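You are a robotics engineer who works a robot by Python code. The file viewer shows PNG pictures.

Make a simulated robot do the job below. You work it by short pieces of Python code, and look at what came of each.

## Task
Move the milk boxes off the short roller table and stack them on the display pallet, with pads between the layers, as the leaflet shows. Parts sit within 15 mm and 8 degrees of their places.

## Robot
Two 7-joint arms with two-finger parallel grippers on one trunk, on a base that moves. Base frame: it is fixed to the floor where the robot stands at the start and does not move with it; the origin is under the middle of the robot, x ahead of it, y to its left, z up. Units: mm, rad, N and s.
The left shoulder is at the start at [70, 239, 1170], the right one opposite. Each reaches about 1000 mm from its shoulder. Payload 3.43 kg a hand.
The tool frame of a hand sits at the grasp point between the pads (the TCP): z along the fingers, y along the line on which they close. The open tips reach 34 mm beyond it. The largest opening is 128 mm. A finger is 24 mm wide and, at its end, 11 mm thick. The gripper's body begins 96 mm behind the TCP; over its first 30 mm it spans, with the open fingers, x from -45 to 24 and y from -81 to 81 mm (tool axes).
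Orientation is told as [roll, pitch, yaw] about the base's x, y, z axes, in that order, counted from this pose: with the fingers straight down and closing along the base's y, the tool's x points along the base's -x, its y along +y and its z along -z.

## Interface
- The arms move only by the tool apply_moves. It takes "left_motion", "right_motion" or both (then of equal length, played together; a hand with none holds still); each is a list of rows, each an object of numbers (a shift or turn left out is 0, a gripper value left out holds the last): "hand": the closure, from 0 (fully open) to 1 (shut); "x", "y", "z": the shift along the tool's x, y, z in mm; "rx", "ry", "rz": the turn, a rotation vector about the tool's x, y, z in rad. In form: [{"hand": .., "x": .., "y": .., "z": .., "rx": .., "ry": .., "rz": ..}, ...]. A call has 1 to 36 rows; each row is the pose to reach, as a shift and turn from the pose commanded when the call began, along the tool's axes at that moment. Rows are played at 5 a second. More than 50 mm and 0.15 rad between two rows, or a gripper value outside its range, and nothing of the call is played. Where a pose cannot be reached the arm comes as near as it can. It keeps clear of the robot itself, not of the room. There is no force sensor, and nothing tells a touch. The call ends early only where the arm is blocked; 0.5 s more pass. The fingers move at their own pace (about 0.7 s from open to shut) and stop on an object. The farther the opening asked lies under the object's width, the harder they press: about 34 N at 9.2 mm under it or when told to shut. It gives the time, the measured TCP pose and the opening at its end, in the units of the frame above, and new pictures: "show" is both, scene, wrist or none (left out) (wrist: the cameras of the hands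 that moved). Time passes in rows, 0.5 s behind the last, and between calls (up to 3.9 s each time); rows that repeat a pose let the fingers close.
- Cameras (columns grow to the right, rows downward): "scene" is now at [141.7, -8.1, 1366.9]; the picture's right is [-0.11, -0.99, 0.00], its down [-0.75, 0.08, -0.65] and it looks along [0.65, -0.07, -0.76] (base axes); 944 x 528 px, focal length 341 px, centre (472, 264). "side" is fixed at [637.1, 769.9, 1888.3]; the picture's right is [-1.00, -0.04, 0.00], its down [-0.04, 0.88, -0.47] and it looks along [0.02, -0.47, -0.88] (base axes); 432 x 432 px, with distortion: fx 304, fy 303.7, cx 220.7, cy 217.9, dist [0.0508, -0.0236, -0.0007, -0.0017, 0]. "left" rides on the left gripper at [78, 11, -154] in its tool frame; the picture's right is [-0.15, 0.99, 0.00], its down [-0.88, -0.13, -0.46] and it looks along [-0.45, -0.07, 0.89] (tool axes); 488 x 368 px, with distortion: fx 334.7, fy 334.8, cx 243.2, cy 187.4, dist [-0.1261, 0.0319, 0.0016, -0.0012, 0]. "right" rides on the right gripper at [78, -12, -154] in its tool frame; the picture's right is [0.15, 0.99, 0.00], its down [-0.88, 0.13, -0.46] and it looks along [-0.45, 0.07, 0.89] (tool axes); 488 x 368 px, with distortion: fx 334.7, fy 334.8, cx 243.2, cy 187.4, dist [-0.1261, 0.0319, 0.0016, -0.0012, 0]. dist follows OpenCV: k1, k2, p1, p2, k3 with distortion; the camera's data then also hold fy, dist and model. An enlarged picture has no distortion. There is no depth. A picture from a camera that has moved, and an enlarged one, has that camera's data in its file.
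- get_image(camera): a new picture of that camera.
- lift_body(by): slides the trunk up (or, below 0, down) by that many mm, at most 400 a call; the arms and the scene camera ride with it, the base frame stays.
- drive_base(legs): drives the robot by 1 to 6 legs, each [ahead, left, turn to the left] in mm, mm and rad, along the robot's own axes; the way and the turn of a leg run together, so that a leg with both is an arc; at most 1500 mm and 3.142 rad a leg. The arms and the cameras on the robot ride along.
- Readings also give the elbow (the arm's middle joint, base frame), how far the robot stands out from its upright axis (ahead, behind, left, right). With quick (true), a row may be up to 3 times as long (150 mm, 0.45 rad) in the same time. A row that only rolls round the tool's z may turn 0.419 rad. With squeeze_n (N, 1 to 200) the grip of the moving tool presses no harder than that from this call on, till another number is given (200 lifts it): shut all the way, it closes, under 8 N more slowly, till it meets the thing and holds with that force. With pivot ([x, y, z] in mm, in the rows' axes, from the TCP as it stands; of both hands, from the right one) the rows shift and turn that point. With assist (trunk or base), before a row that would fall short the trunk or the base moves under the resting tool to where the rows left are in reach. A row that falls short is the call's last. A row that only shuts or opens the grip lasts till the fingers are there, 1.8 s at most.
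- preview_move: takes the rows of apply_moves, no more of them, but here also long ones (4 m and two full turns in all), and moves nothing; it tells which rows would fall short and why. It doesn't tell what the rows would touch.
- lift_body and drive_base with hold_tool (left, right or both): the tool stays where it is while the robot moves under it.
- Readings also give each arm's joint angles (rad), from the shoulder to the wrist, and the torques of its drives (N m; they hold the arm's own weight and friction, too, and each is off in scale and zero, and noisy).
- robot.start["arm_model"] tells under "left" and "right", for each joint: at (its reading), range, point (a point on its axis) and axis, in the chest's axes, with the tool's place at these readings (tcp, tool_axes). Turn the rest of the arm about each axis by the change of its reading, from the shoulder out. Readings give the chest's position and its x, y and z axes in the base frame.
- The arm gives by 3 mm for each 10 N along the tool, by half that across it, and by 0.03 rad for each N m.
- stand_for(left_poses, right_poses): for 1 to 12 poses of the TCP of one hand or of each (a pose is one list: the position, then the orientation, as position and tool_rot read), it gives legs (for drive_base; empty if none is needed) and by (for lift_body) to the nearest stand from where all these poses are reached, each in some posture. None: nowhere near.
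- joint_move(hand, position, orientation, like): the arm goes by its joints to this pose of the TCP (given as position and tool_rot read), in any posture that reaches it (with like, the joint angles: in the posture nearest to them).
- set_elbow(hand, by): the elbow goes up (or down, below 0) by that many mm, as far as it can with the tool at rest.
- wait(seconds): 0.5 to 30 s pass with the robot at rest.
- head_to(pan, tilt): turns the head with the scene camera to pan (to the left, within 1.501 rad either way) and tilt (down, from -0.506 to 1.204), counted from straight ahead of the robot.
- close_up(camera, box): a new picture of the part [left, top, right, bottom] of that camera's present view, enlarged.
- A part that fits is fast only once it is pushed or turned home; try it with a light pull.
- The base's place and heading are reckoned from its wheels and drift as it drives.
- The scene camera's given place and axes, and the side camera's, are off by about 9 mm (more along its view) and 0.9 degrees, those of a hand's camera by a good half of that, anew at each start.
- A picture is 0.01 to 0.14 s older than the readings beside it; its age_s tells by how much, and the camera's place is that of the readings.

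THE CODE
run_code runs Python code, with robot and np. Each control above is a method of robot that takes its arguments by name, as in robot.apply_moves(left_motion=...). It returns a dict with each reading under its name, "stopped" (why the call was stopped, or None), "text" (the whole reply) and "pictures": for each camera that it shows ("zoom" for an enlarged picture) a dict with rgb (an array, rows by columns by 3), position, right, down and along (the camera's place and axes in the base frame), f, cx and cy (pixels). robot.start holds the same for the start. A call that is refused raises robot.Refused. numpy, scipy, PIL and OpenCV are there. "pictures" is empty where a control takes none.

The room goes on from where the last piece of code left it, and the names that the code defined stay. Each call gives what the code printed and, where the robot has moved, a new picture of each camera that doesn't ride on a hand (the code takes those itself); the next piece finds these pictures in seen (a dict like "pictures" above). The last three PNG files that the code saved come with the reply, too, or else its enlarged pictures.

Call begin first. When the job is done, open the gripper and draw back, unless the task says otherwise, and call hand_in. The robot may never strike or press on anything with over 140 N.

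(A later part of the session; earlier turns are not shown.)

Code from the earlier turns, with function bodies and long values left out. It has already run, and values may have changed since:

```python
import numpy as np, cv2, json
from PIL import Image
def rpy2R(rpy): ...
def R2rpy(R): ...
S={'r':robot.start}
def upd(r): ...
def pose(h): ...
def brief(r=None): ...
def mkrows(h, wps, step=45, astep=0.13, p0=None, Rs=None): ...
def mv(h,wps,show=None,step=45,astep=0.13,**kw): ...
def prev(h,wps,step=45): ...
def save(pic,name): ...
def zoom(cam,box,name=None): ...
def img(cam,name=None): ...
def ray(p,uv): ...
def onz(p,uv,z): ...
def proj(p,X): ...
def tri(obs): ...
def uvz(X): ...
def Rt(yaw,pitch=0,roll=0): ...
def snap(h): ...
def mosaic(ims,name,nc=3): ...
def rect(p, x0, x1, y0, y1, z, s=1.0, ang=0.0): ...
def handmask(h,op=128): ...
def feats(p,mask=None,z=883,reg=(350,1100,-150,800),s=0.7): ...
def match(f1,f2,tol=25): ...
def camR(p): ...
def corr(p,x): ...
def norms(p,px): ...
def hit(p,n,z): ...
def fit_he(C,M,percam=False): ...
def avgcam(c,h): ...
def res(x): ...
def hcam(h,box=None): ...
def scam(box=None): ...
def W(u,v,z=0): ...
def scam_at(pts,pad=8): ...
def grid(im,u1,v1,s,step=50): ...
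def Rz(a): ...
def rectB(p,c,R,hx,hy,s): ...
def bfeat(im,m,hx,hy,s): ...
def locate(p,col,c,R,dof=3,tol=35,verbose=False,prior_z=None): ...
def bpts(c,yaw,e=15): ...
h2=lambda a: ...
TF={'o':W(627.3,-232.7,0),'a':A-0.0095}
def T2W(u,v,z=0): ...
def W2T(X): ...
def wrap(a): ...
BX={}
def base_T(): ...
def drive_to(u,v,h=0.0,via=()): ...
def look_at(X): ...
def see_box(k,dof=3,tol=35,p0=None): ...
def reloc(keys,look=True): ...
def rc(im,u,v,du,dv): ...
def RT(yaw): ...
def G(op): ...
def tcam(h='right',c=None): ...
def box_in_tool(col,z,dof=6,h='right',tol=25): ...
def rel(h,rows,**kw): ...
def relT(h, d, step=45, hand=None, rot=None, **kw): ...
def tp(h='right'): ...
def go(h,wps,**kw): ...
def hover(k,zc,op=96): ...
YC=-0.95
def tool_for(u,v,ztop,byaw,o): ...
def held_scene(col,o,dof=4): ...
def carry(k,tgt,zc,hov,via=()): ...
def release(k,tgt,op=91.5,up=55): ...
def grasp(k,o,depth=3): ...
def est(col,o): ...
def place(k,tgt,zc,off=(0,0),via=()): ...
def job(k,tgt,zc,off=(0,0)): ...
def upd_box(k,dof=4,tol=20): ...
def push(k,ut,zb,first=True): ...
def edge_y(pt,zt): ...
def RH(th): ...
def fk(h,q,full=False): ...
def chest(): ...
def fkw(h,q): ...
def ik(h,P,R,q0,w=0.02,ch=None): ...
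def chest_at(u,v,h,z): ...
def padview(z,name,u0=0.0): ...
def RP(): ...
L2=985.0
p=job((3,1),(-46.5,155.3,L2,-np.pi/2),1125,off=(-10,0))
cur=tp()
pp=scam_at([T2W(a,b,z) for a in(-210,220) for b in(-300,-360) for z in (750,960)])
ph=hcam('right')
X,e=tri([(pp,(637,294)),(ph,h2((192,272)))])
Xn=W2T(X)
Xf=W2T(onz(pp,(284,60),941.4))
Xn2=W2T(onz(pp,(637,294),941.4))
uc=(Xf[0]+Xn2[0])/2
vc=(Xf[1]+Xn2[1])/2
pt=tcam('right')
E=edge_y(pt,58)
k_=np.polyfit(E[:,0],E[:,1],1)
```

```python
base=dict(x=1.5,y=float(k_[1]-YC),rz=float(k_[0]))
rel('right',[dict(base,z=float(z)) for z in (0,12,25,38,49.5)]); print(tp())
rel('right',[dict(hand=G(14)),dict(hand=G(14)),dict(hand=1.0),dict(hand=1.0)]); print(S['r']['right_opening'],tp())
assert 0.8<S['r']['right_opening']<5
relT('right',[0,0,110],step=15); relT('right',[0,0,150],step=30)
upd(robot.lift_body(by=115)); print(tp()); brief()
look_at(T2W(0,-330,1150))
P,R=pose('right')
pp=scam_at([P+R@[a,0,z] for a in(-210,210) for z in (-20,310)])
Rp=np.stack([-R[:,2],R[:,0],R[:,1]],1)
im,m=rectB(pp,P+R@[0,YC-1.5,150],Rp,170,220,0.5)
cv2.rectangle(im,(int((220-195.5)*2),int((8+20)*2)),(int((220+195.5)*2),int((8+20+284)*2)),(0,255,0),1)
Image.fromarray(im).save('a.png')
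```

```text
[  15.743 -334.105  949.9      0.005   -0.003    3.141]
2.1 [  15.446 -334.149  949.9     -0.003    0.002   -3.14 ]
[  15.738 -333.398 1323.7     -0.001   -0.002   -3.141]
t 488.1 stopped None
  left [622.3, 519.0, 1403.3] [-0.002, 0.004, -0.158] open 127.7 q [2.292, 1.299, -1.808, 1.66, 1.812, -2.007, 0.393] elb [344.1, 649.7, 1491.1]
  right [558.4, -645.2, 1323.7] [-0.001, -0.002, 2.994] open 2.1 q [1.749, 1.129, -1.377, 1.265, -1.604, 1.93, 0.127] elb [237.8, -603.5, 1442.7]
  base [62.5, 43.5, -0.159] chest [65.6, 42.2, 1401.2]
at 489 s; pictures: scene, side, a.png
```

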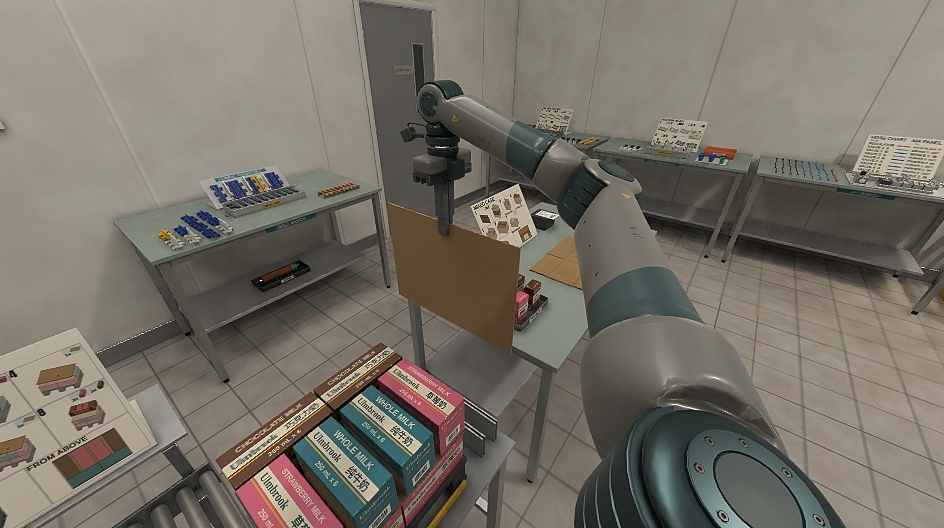

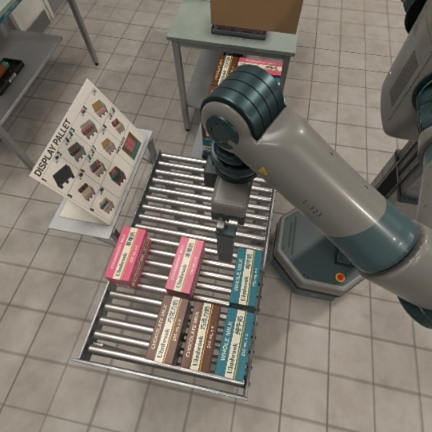

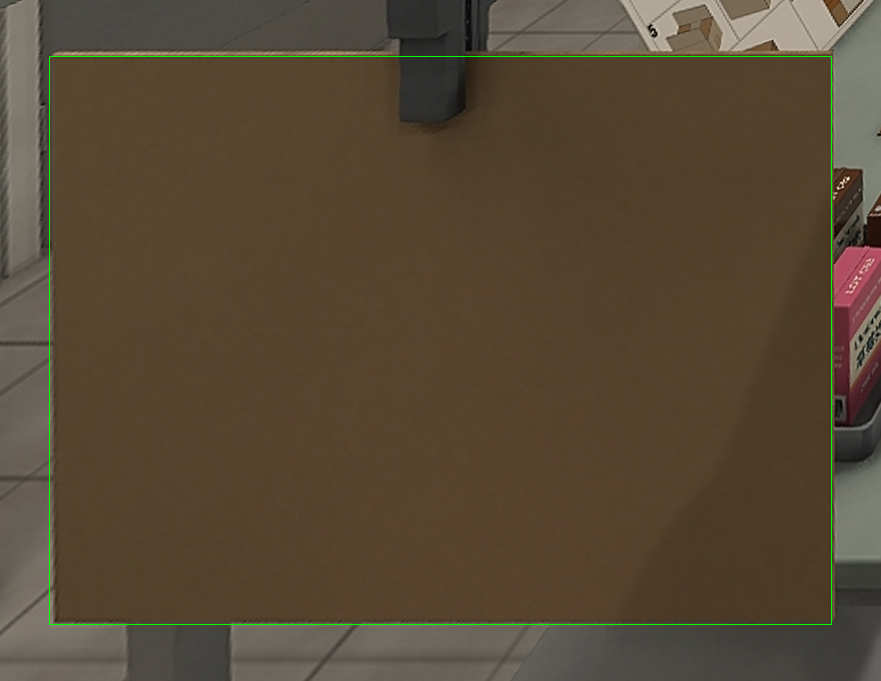

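```python
go('right',[(T2W(-20,-290,1325),RT(-np.pi)),(T2W(-60,-250,1330),RT(-np.pi/2))]); brief()
drive_to(-830,460,0.0,via=[(-830,275,base_T()[2])]); print(tp())
reloc([(4,2),(2,2),(0,2),(2,3),(1,3),(0,3)]); print(base_T(),tp())
w=[(T2W(-260,-80,1295),RH(0.8)),(T2W(-185,0,1165),RH(np.pi/2))]
print(prev('right',w+[(T2W(-185,0,1100),None)]))
go('right',w); brief(); print(tp()); look_at(T2W(-50,0,1050))
```

```text
t 492.7 stopped None
  left [622.0, 519.8, 1404.3] [-0.002, 0.002, -0.158] open 127.7 q [2.293, 1.297, -1.806, 1.658, 1.813, -2.011, 0.393] elb [347.7, 649.1, 1491.3]
  right [495.8, -550.9, 1330.2] [-0.008, -0.002, -1.716] open 2.1 q [1.723, 1.25, -1.306, 1.714, -1.459, 1.974, -1.091] elb [192.3, -619.9, 1434.4]
  base [62.5, 43.5, -0.159] chest [64.9, 42.2, 1400.0]
base now [-822.859  459.683   -0.004]
[-304.063  -60.911 1329.5     -0.004   -0.004   -1.561]
  reloc shift [-1.147  1.308] turn -0.0014 res 0.26 6
[-822.153  457.443   -0.003] [-302.933  -62.59  1329.5     -0.004   -0.004   -1.56 ]
right hand would fall short: row 10, 11, 12, 13, 14, 15 (row 10: joint 5 at its end (1 is at the shoulder); short by 4.0 mm and 0.017 rad; another posture of the arm reaches the last pose; with assist the robot looks for a place from which the rows are in reach)
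Traceback (most recent call last):
  File "code56", line 7, in <module>
    go('right',w); brief(); print(tp()); look_at(T2W(-50,0,1050))
    ~~^^^^^^^^^^^
  File "code21", line 29, in go
    if 'every row is in reach' not in t: raise RuntimeError(t)
                                         ^^^^^^^^^^^^^^^^^^^^^
RuntimeError: right hand would fall short: row 10, 11, 12, 13 (row 10: joint 5 at its end (1 is at the shoulder); short by 4.0 mm and 0.017 rad; another posture of the arm reaches the last pose; with assist the robot looks for a place from which the rows are in reach)
at 499 s; pictures: scene, side, 845_zoom.png, 846_zoom.png, 847_zoom.png
```

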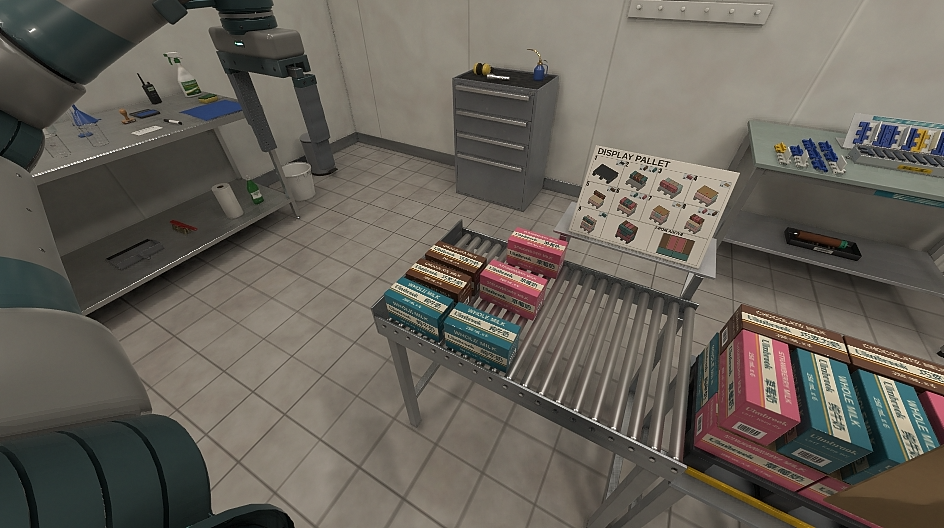

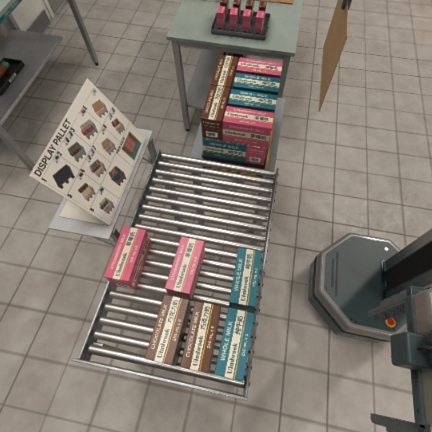

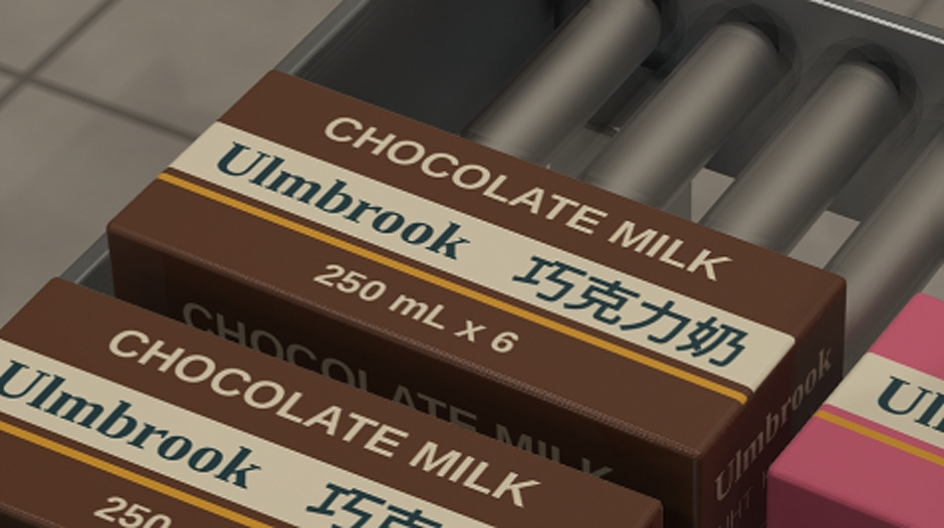

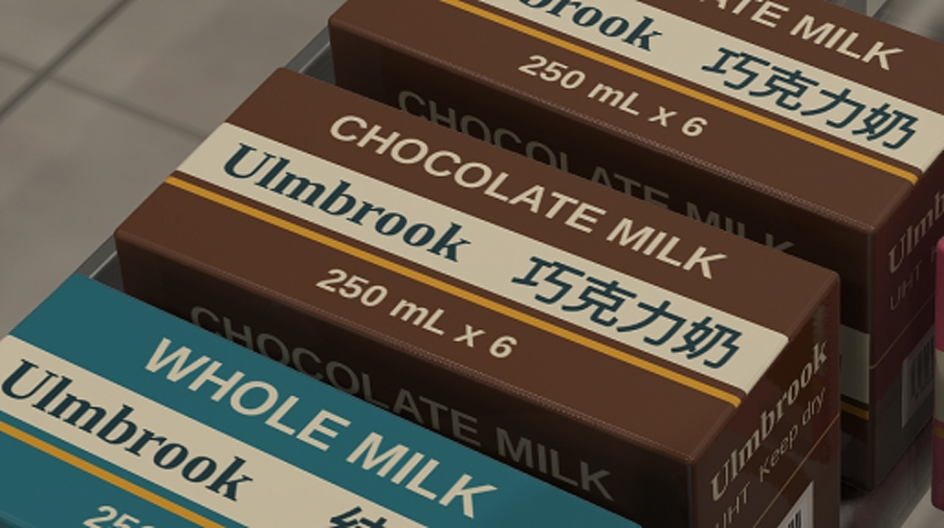

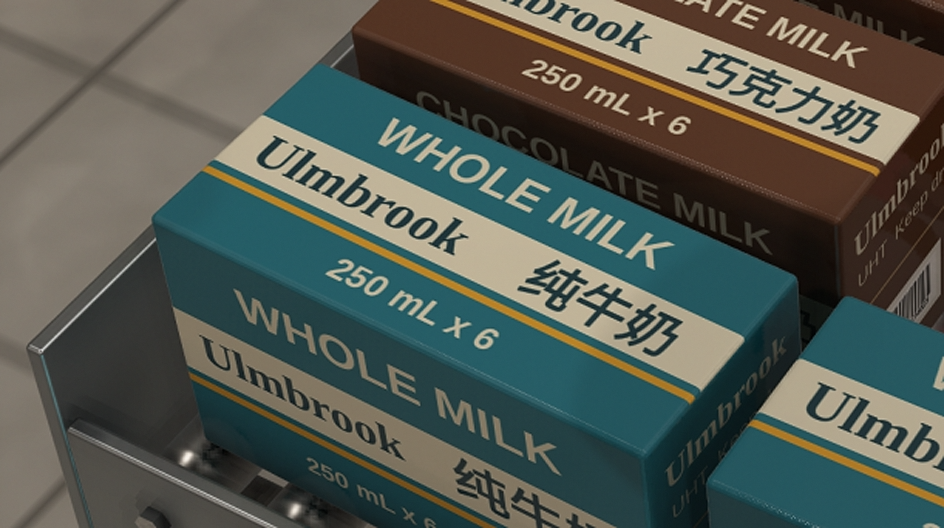

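```python
cands={
'a':[(T2W(-330,-100,1375),None),(T2W(-260,-100,1295),RH(0.8)),(T2W(-185,0,1165),RH(np.pi/2))],
'b':[(T2W(-260,-140,1295),RH(0.8)),(T2W(-200,-140,1230),RH(np.pi/2)),(T2W(-185,0,1165),None)],
'c':[(T2W(-260,-100,1330),RH(0.8)),(T2W(-200,-80,1290),RH(np.pi/2)),(T2W(-185,0,1165),None)],
'd':[(T2W(-260,-160,1295),RH(0.8)),(T2W(-185,-100,1165),RH(np.pi/2)),(T2W(-185,0,1165),None)],
}
for n,w in cands.items(): print(n,prev('right',w+[(T2W(-185,0,1140),None)]))
```

```text
a right hand would fall short: row 13, 14, 15, 16 (row 13: joint 5 at its end (1 is at the shoulder); short by 31.0 mm and 0.14 rad; another posture of the arm reaches the last pose; with assist the robot looks for a place from which the rows are in reach)
b right hand would fall short: row 12, 13, 14, 15, 16, 17, 18 (row 12: joint 3, 5 at its end (1 is at the shoulder); short by 10.0 mm and 0.087 rad; another posture of the arm reaches the last pose; with assist the robot looks for a place from which the rows are in reach)
c right hand would fall short: row 12, 13, 14, 15, 16, 17, 18 (row 12: joint 5 at its end (1 is at the shoulder); short by 11.0 mm and 0.105 rad; another posture of the arm reaches the last pose; with assist the robot looks for a place from which the rows are in reach)
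d right hand would fall short: row 11, 12, 13, 14, 15, 16, 17 (row 11: joint 5 at its end (1 is at the shoulder); short by 14.0 mm and 0.07 rad; another posture of the arm reaches the last pose; with assist the robot looks for a place from which the rows are in reach)
at 499 s; pictures: scene, side
```

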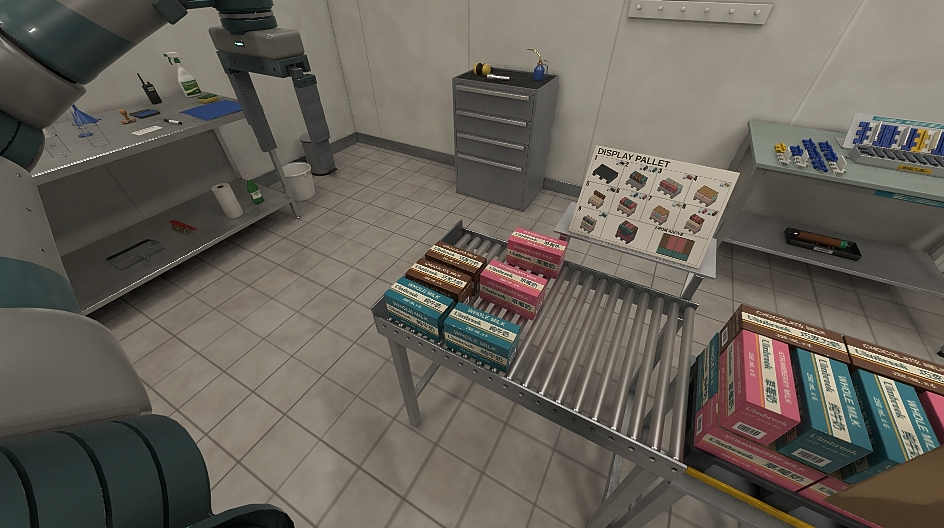

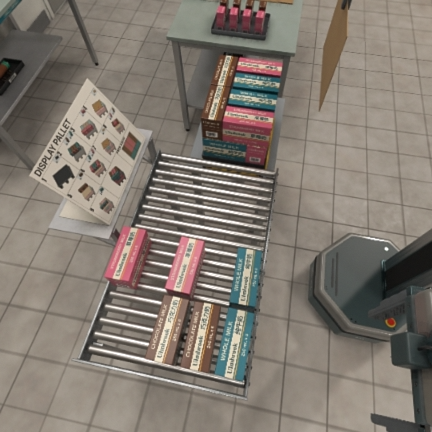

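```python
go('right',[(T2W(-260,-40,1285),RH(0.9))]); brief()
r=upd(robot.set_elbow(hand='right',by=-300)); brief(); print(tp())
w=[(T2W(-185,0,1165),RH(np.pi/2))]
print(prev('right',w+[(T2W(-185,0,1100),None)]))
look_at(T2W(-50,0,1050))
```

```text
t 500.5 stopped None
  left [401.2, 741.5, 1404.7] [-0.003, 0.001, -0.152] open 127.7 q [2.292, 1.295, -1.808, 1.656, 1.813, -2.009, 0.391] elb [123.6, 868.1, 1492.0]
  right [327.2, -312.6, 1284.4] [0.898, 0.0, -1.726] open 2.1 q [1.449, 1.606, -1.347, 2.239, -2.115, 0.953, -0.752] elb [-171.1, -410.2, 1403.6]
  base [-154.3, 262.7, -0.152] chest [-153.1, 262.5, 1399.8]
t 503.6 stopped None
  left [401.6, 743.4, 1404.6] [-0.003, 0.003, -0.152] open 127.7 q [2.311, 1.286, -1.817, 1.642, 1.82, -2.019, 0.389] elb [126.5, 866.6, 1488.4]
  right [326.1, -312.2, 1283.9] [0.895, 0.0, -1.723] open 2.1 q [2.061, 1.604, -1.918, 2.236, -2.087, 0.993, -0.782] elb [-167.1, -413.0, 1389.8]
  base [-154.3, 262.7, -0.152] chest [-153.2, 263.5, 1389.2]
[-261.675  -39.706 1283.9      0.895    0.      -1.574]
every row is in reach
at 505 s; pictures: scene, side
```

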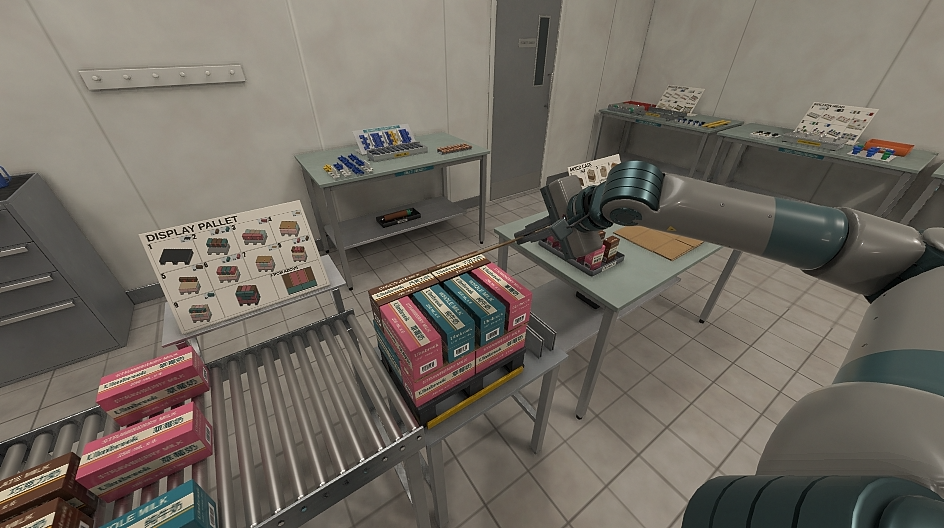

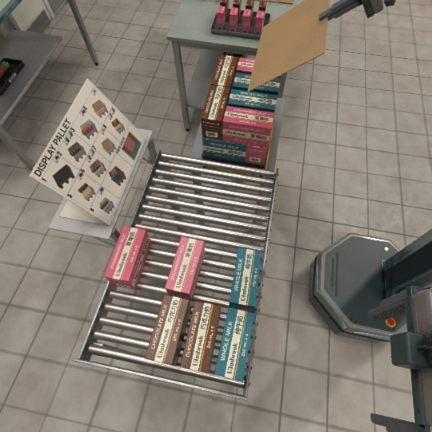

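```python
reloc([(3,0),(4,1),(4,0),(3,2),(1,2),(3,1)],look=False)
go('right',[(T2W(-188,0,1165),RH(np.pi/2))]); brief(); print(tp())
t=tp(); assert abs(t[3]-np.pi/2)<0.02 and abs(t[4])<0.02 and abs(t[0]+188)<6
upd(robot.lift_body(by=float(1003-t[2]))); print(tp()); brief()
look_at(T2W(-50,0,985))
t=tp(); pp=padview(t[2]+0.5,'a.png',t[0]+151)
ph=hcam('right'); Image.fromarray(cv2.resize(ph['rgb'],None,fx=2,fy=2,interpolation=cv2.INTER_CUBIC)).save('b.png')
```

```text
reloc shift [0.214 0.408] turn -0.0001 res 0.22 6
t 512.3 stopped None
  left [402.4, 742.0, 1403.8] [-0.003, 0.001, -0.152] open 127.7 q [2.354, 1.279, -1.868, 1.639, 1.831, -2.009, 0.384] elb [122.2, 867.2, 1490.7]
  right [405.1, -284.0, 1165.4] [1.576, 0.001, -1.719] open 2.1 q [-0.049, 0.63, 0.155, 2.068, -2.861, 0.466, -1.187] elb [-147.8, -240.7, 1044.7]
  base [-154.3, 262.7, -0.152] chest [-153.7, 264.3, 1389.5]
[-187.891   -0.546 1165.4      1.576    0.001   -1.57 ]
[-187.215    1.68  1003.6      1.576    0.001   -1.568]
t 514.9 stopped None
  left [401.9, 742.4, 1241.4] [-0.003, 0.001, -0.152] open 127.7 q [2.346, 1.278, -1.855, 1.635, 1.829, -2.014, 0.382] elb [122.5, 866.6, 1326.9]
  right [406.1, -281.9, 1003.6] [1.576, 0.001, -1.717] open 2.1 q [-0.045, 0.63, 0.155, 2.07, -2.859, 0.469, -1.187] elb [-146.0, -241.6, 882.5]
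  base [-154.3, 262.7, -0.152] chest [-153.9, 262.5, 1226.3]
at 516 s; pictures: scene, side, a.png, r_a.png, b.png
```

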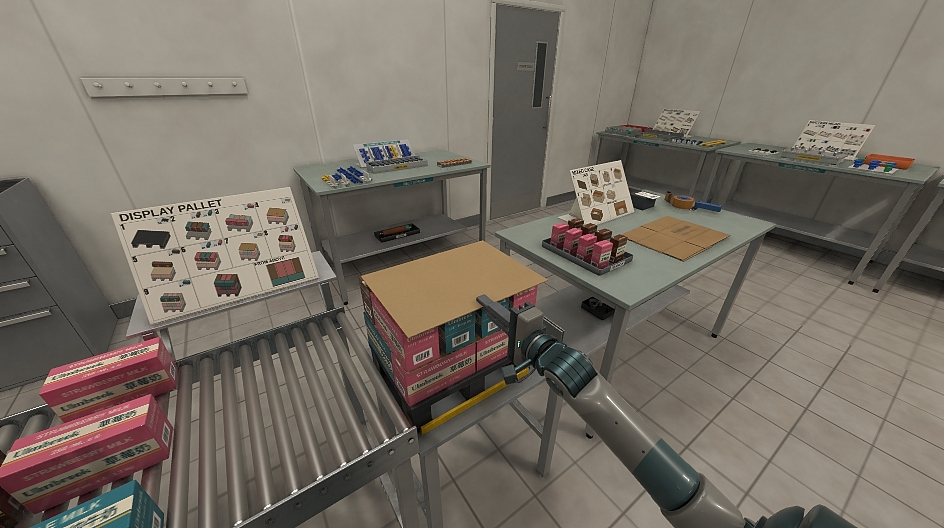

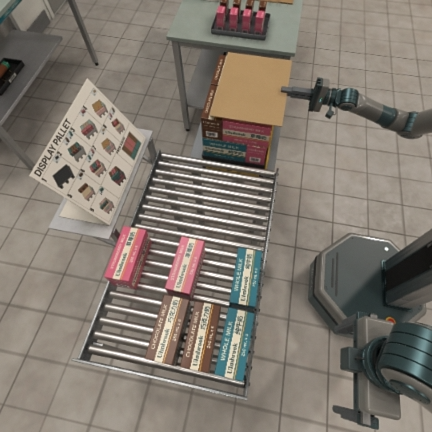

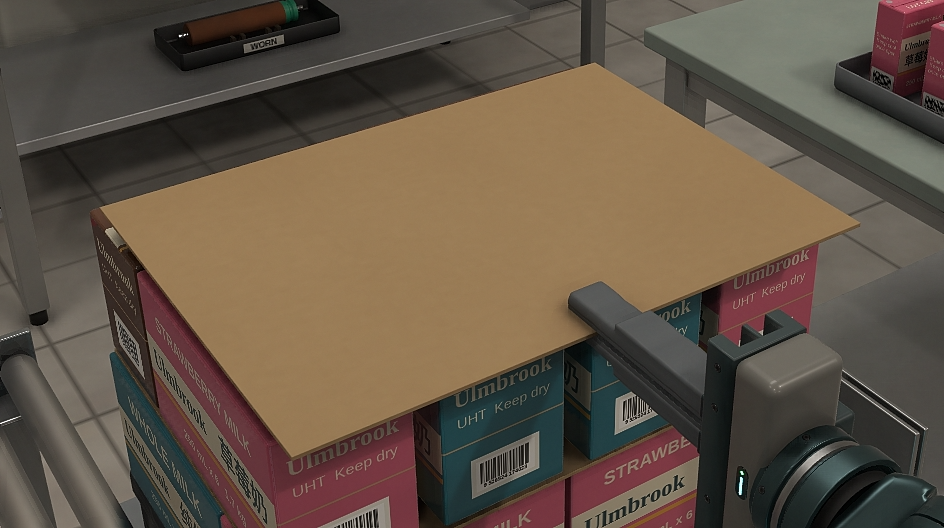

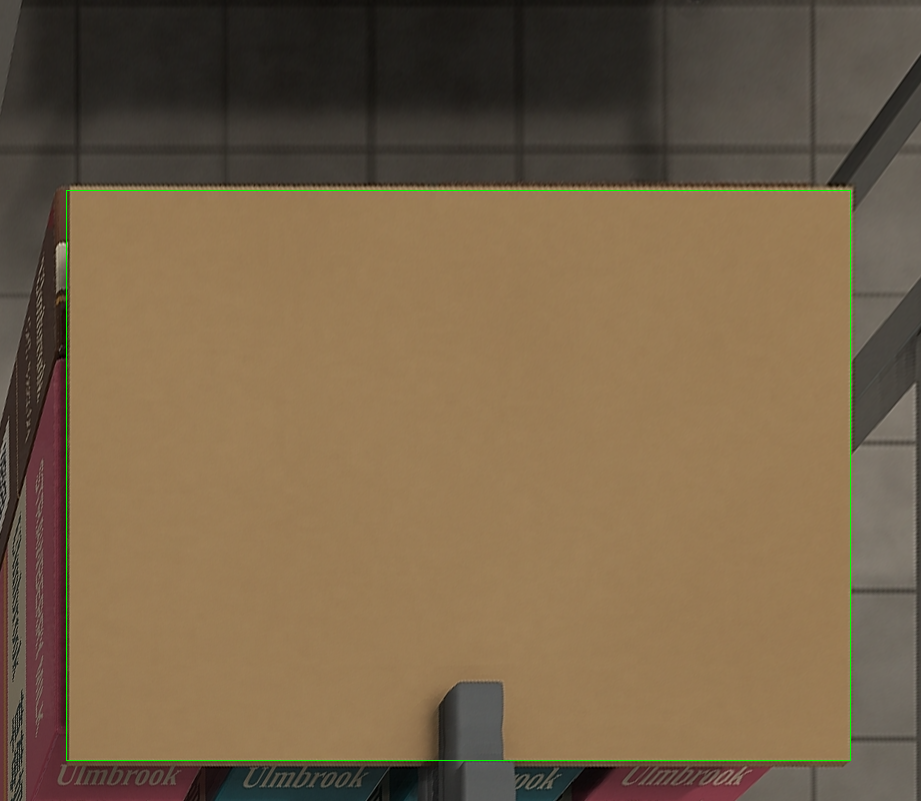

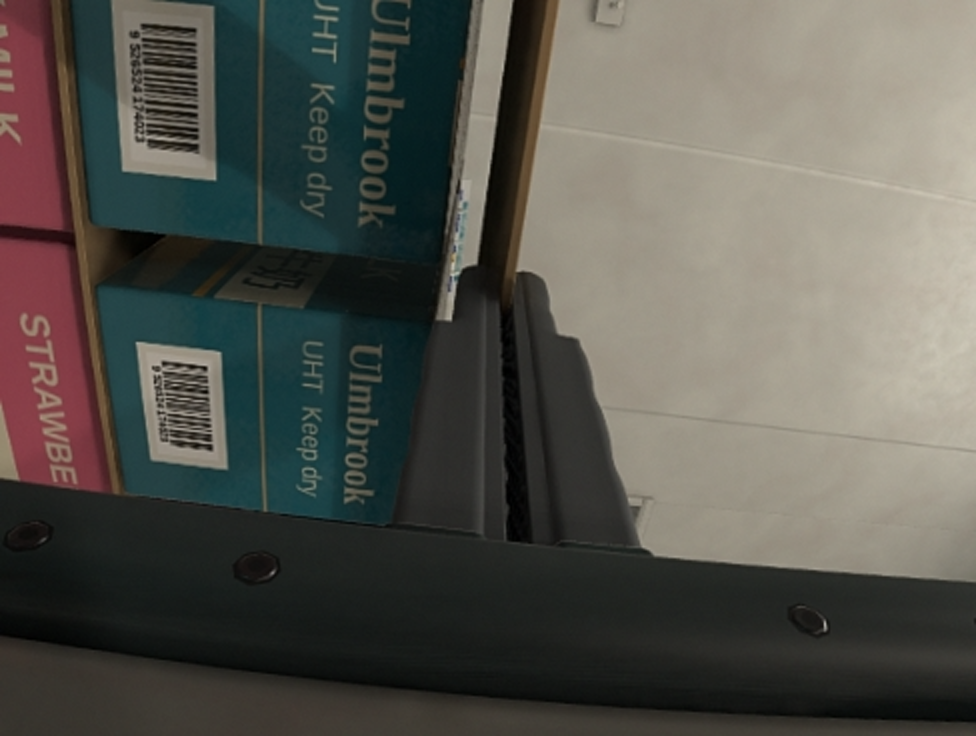

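```python
relT('right',[0,-1.0,-8],step=4); print(tp())
relT('right',[0,0,988.9-tp()[2]],step=3); print(tp())
rel('right',[dict(hand=G(12)),dict(hand=G(40)),dict(hand=G(40))])
relT('right',[-60,0,0],step=20); print(tp())
pp=padview(988.5,'c.png',-36)
go('right',[(T2W(-245,0,987),RP(),G(128))]); brief()
t=tp(); relT('right',[-220-t[0],0-t[1],987-t[2]],step=15); print(tp())
relT('right',[-184-tp()[0],0,0],step=5); print(tp())
pp=padview(988.5,'a.png',0)
ph=hcam('right'); Image.fromarray(cv2.resize(ph['rgb'],None,fx=2,fy=2,interpolation=cv2.INTER_CUBIC)).save('b.png')
```

```text
[-186.888   -0.496  994.9      1.575    0.001   -1.57 ]
[-186.244   -1.41   988.5      1.575    0.001   -1.568]
[-248.686   -1.093  989.7      1.57    -0.001   -1.569]
t 523.7 stopped None
  left [402.5, 742.0, 1242.0] [-0.003, 0.001, -0.152] open 127.7 q [2.346, 1.279, -1.855, 1.637, 1.829, -2.012, 0.384] elb [124.8, 867.8, 1327.2]
  right [349.3, -276.5, 986.2] [2.926, 1.562, -0.364] open 128.1 q [0.044, 0.07, 0.653, 2.159, -2.222, 0.88, -0.654] elb [-88.7, -39.7, 803.6]
  base [-154.3, 262.7, -0.152] chest [-153.8, 264.1, 1226.5]
[-218.47     1.732  987.6      2.589    1.562   -0.551]
[-184.218   -0.094  985.9      2.562    1.562   -0.577]
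at 526 s; pictures: scene, side, a.png, r_a.png, b.png
```

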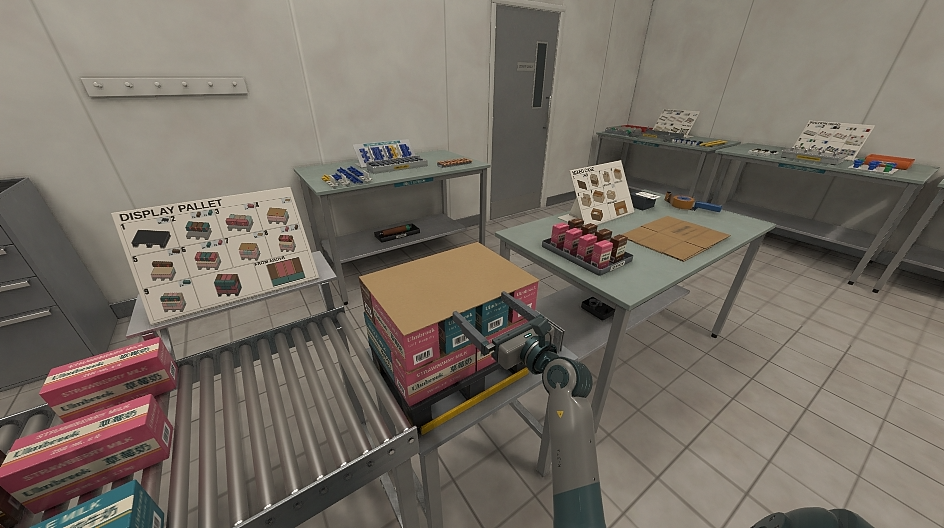

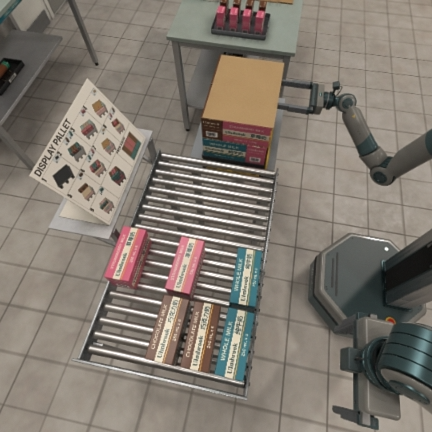

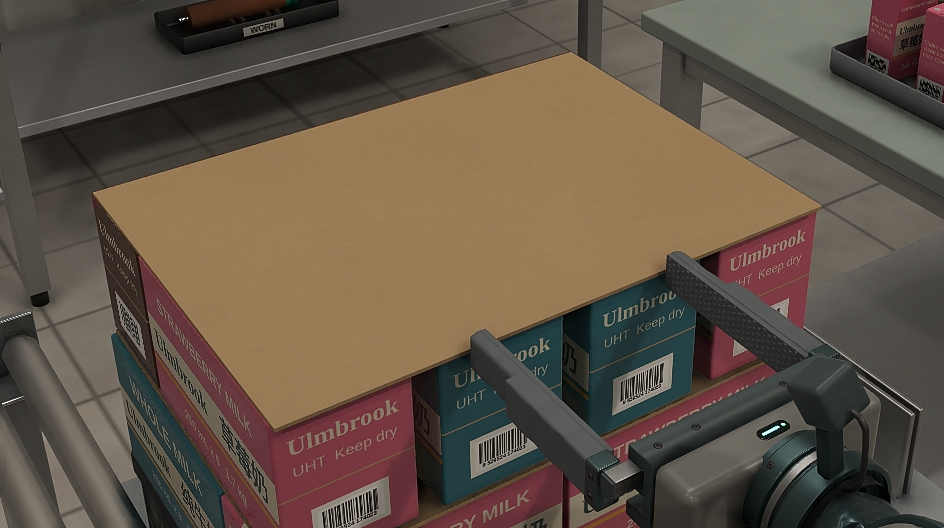

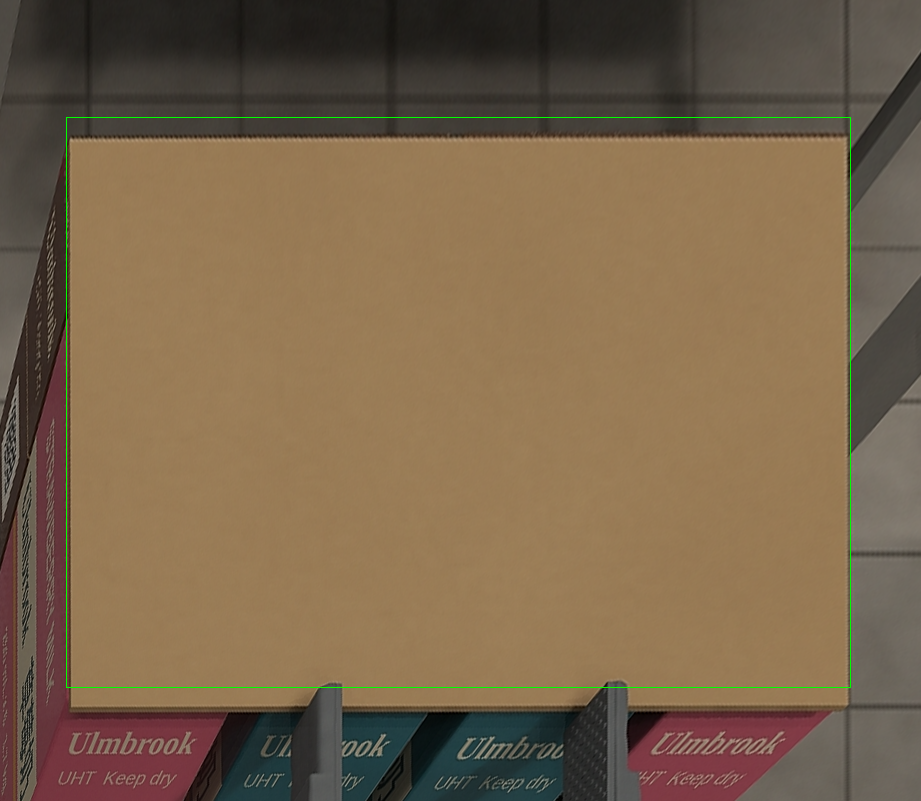

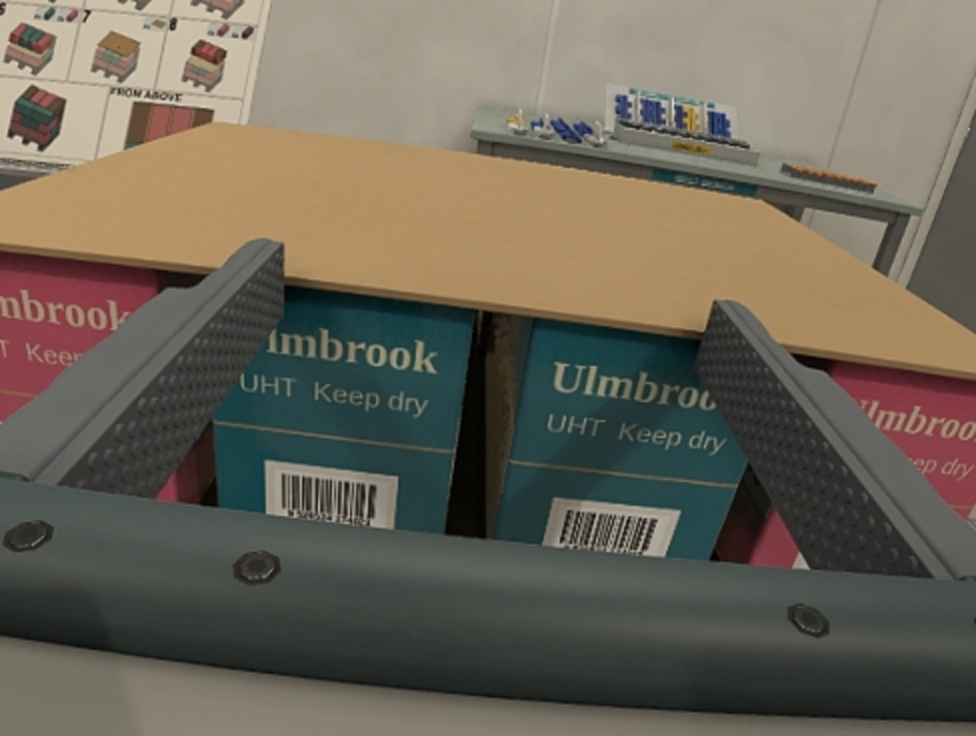

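```python
relT('right',[7,0,0],step=2); print(tp())
relT('right',[-60,0,0],step=20)
pp=padview(988.0,'a.png',0)
upd(robot.lift_body(by=170))
go('right',[(T2W(-260,0,1165),RH(np.pi/2)),(T2W(-250,0,1220),RH(0))]); brief()
go('right',[(T2W(-200,0,1250),RT(0))]); upd(robot.wait(seconds=0.5))
ph=hcam('right')
im,m=rectB(ph,T2W(0,0,988),Rz(TF['a']),200,230,0.5)
cv2.rectangle(im,(int((230-196)*2),int((200+1-142.5)*2)),(int((230+196)*2),int((200+1+142.5)*2)),(0,255,0),1)
Image.fromarray(im).save('b.png')
```

```text
[-178.368    0.684  986.6      2.552    1.563   -0.591]
t 537.0 stopped None
  left [401.5, 742.5, 1411.0] [-0.003, 0.001, -0.152] open 127.7 q [2.346, 1.283, -1.854, 1.642, 1.829, -2.014, 0.387] elb [122.8, 868.9, 1496.1]
  right [343.5, -274.1, 1220.6] [0.001, 0.003, -1.725] open 128.1 q [1.133, 1.033, -0.761, 1.733, -1.735, 2.014, -0.995] elb [44.3, -371.9, 1319.9]
  base [-154.3, 262.7, -0.152] chest [-151.5, 263.0, 1397.4]
at 541 s; pictures: scene, side, a.png, r_a.png, b.png
```

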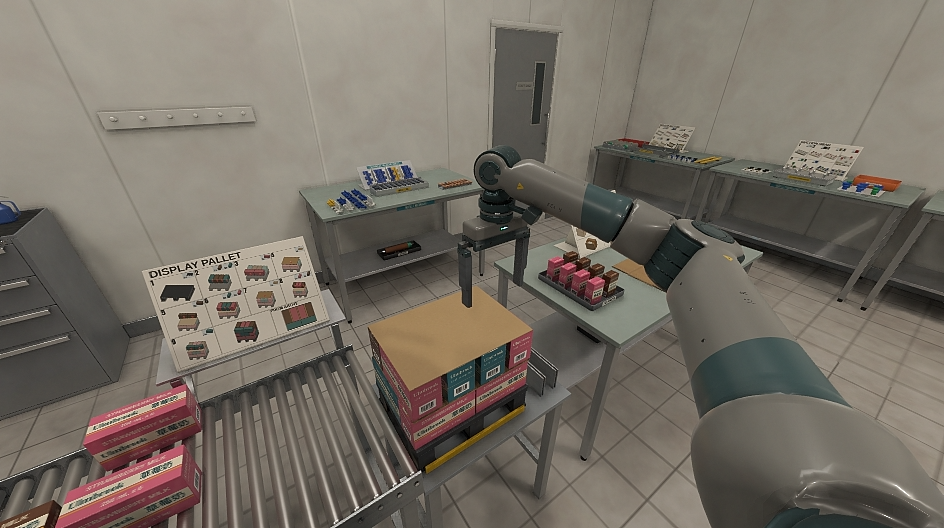

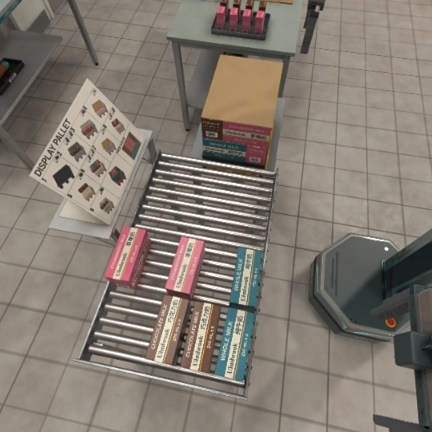

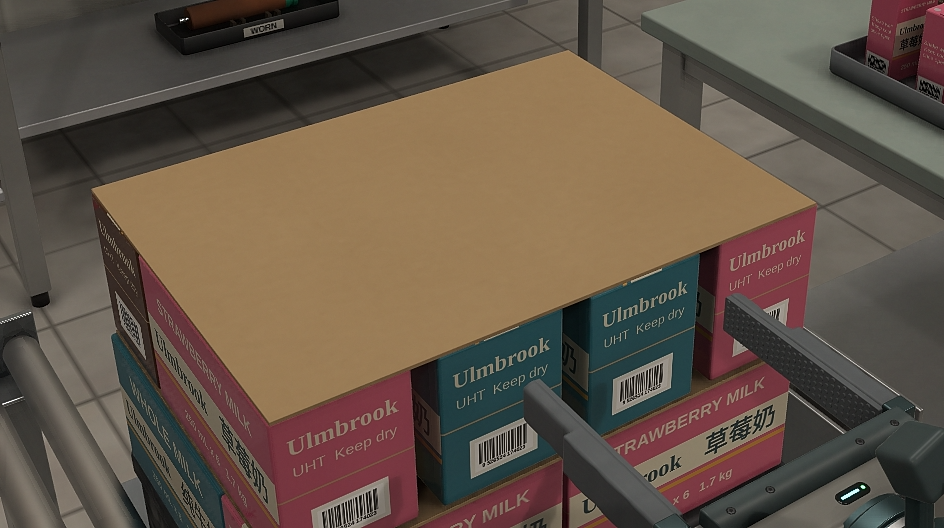

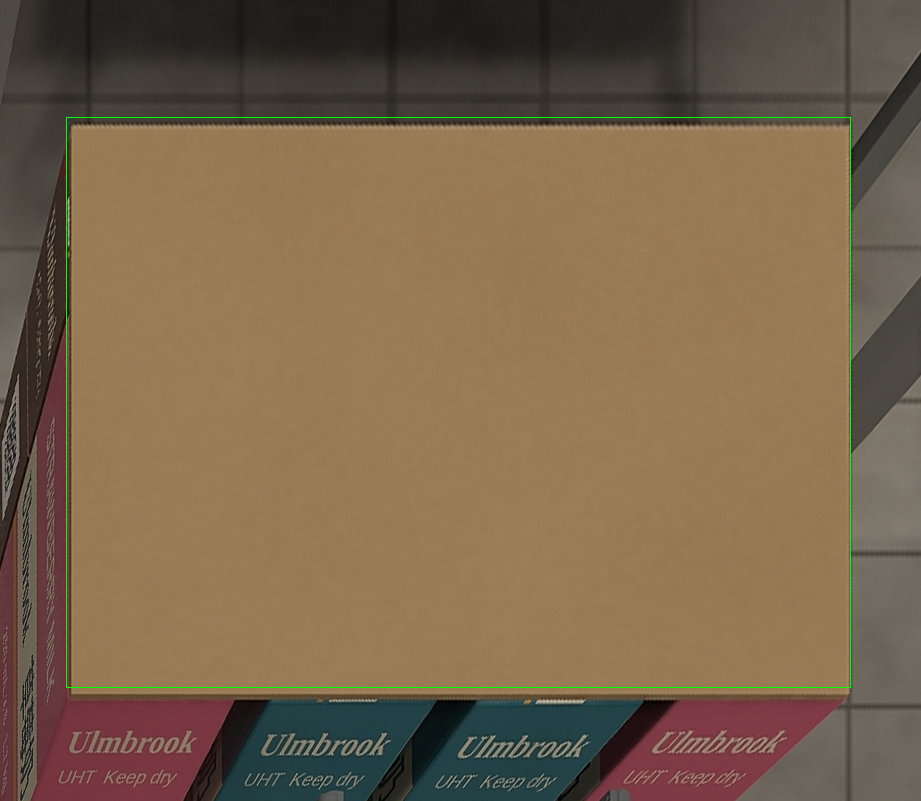

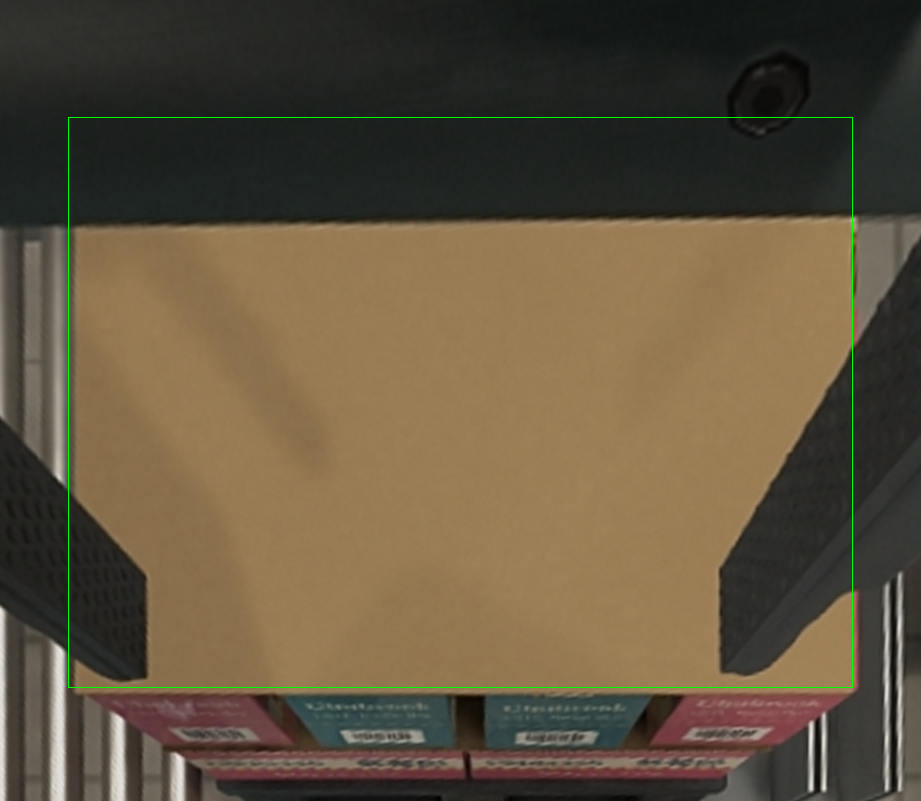

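```python
go('right',[(T2W(-300,200,1240),RT(-np.pi/2),G(96))]); brief()
drive_to(-435,790,0.0,via=[(-800,790,0.0)])
reloc([(4,2),(2,2),(0,2),(2,3),(1,3),(0,3)]); print(base_T(),tp()); brief()
for k in [(2,3),(1,3),(0,3),(4,2),(0,2)]:
    u,v,z=BX[k]['p']; print(k,prev('right',[(T2W(u,v,1100),None),(T2W(u,v,868),None),(T2W(u,v,1010),None),(T2W(50,600,1240),None)]))
upd(robot.head_to(pan=0.2,tilt=1.0))
```

```text
t 543.6 stopped None
  left [403.1, 743.0, 1410.6] [-0.003, 0.001, -0.152] open 127.7 q [2.358, 1.279, -1.864, 1.637, 1.833, -2.016, 0.384] elb [123.2, 868.0, 1499.4]
  right [327.2, -69.3, 1241.5] [-0.003, 0.001, -1.722] open 96.4 q [1.59, 0.88, -1.353, 2.046, -1.452, 1.77, -0.393] elb [123.2, -333.1, 1408.2]
  base [-154.3, 262.7, -0.152] chest [-151.6, 264.5, 1394.0]
base now [-434.089  783.257   -0.016]
  reloc shift [0.207 1.528] turn 0.0026 res 0.25 6
[-432.061  782.826   -0.018] [  88.667  521.941 1241.5     -0.005    0.005   -1.581]
t 549.9 stopped None
  left [839.5, 1005.3, 1409.6] [0.0, 0.001, -0.159] open 127.7 q [2.358, 1.279, -1.864, 1.637, 1.833, -2.016, 0.384] elb [563.4, 1134.4, 1499.6]
  right [755.2, 193.5, 1241.5] [-0.005, 0.005, -1.728] open 96.4 q [1.59, 0.88, -1.353, 2.046, -1.449, 1.77, -0.396] elb [551.9, -69.0, 1404.9]
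  base [278.2, 527.7, -0.165] chest [280.9, 531.7, 1394.1]
(2, 3) every row is in reach
(1, 3) every row is in reach
(0, 3) every row is in reach
(4, 2) every row is in reach
(0, 2) every row is in reach
at 551 s; pictures: scene, side, 911_zoom.png, 912_zoom.png, 913_zoom.png
```

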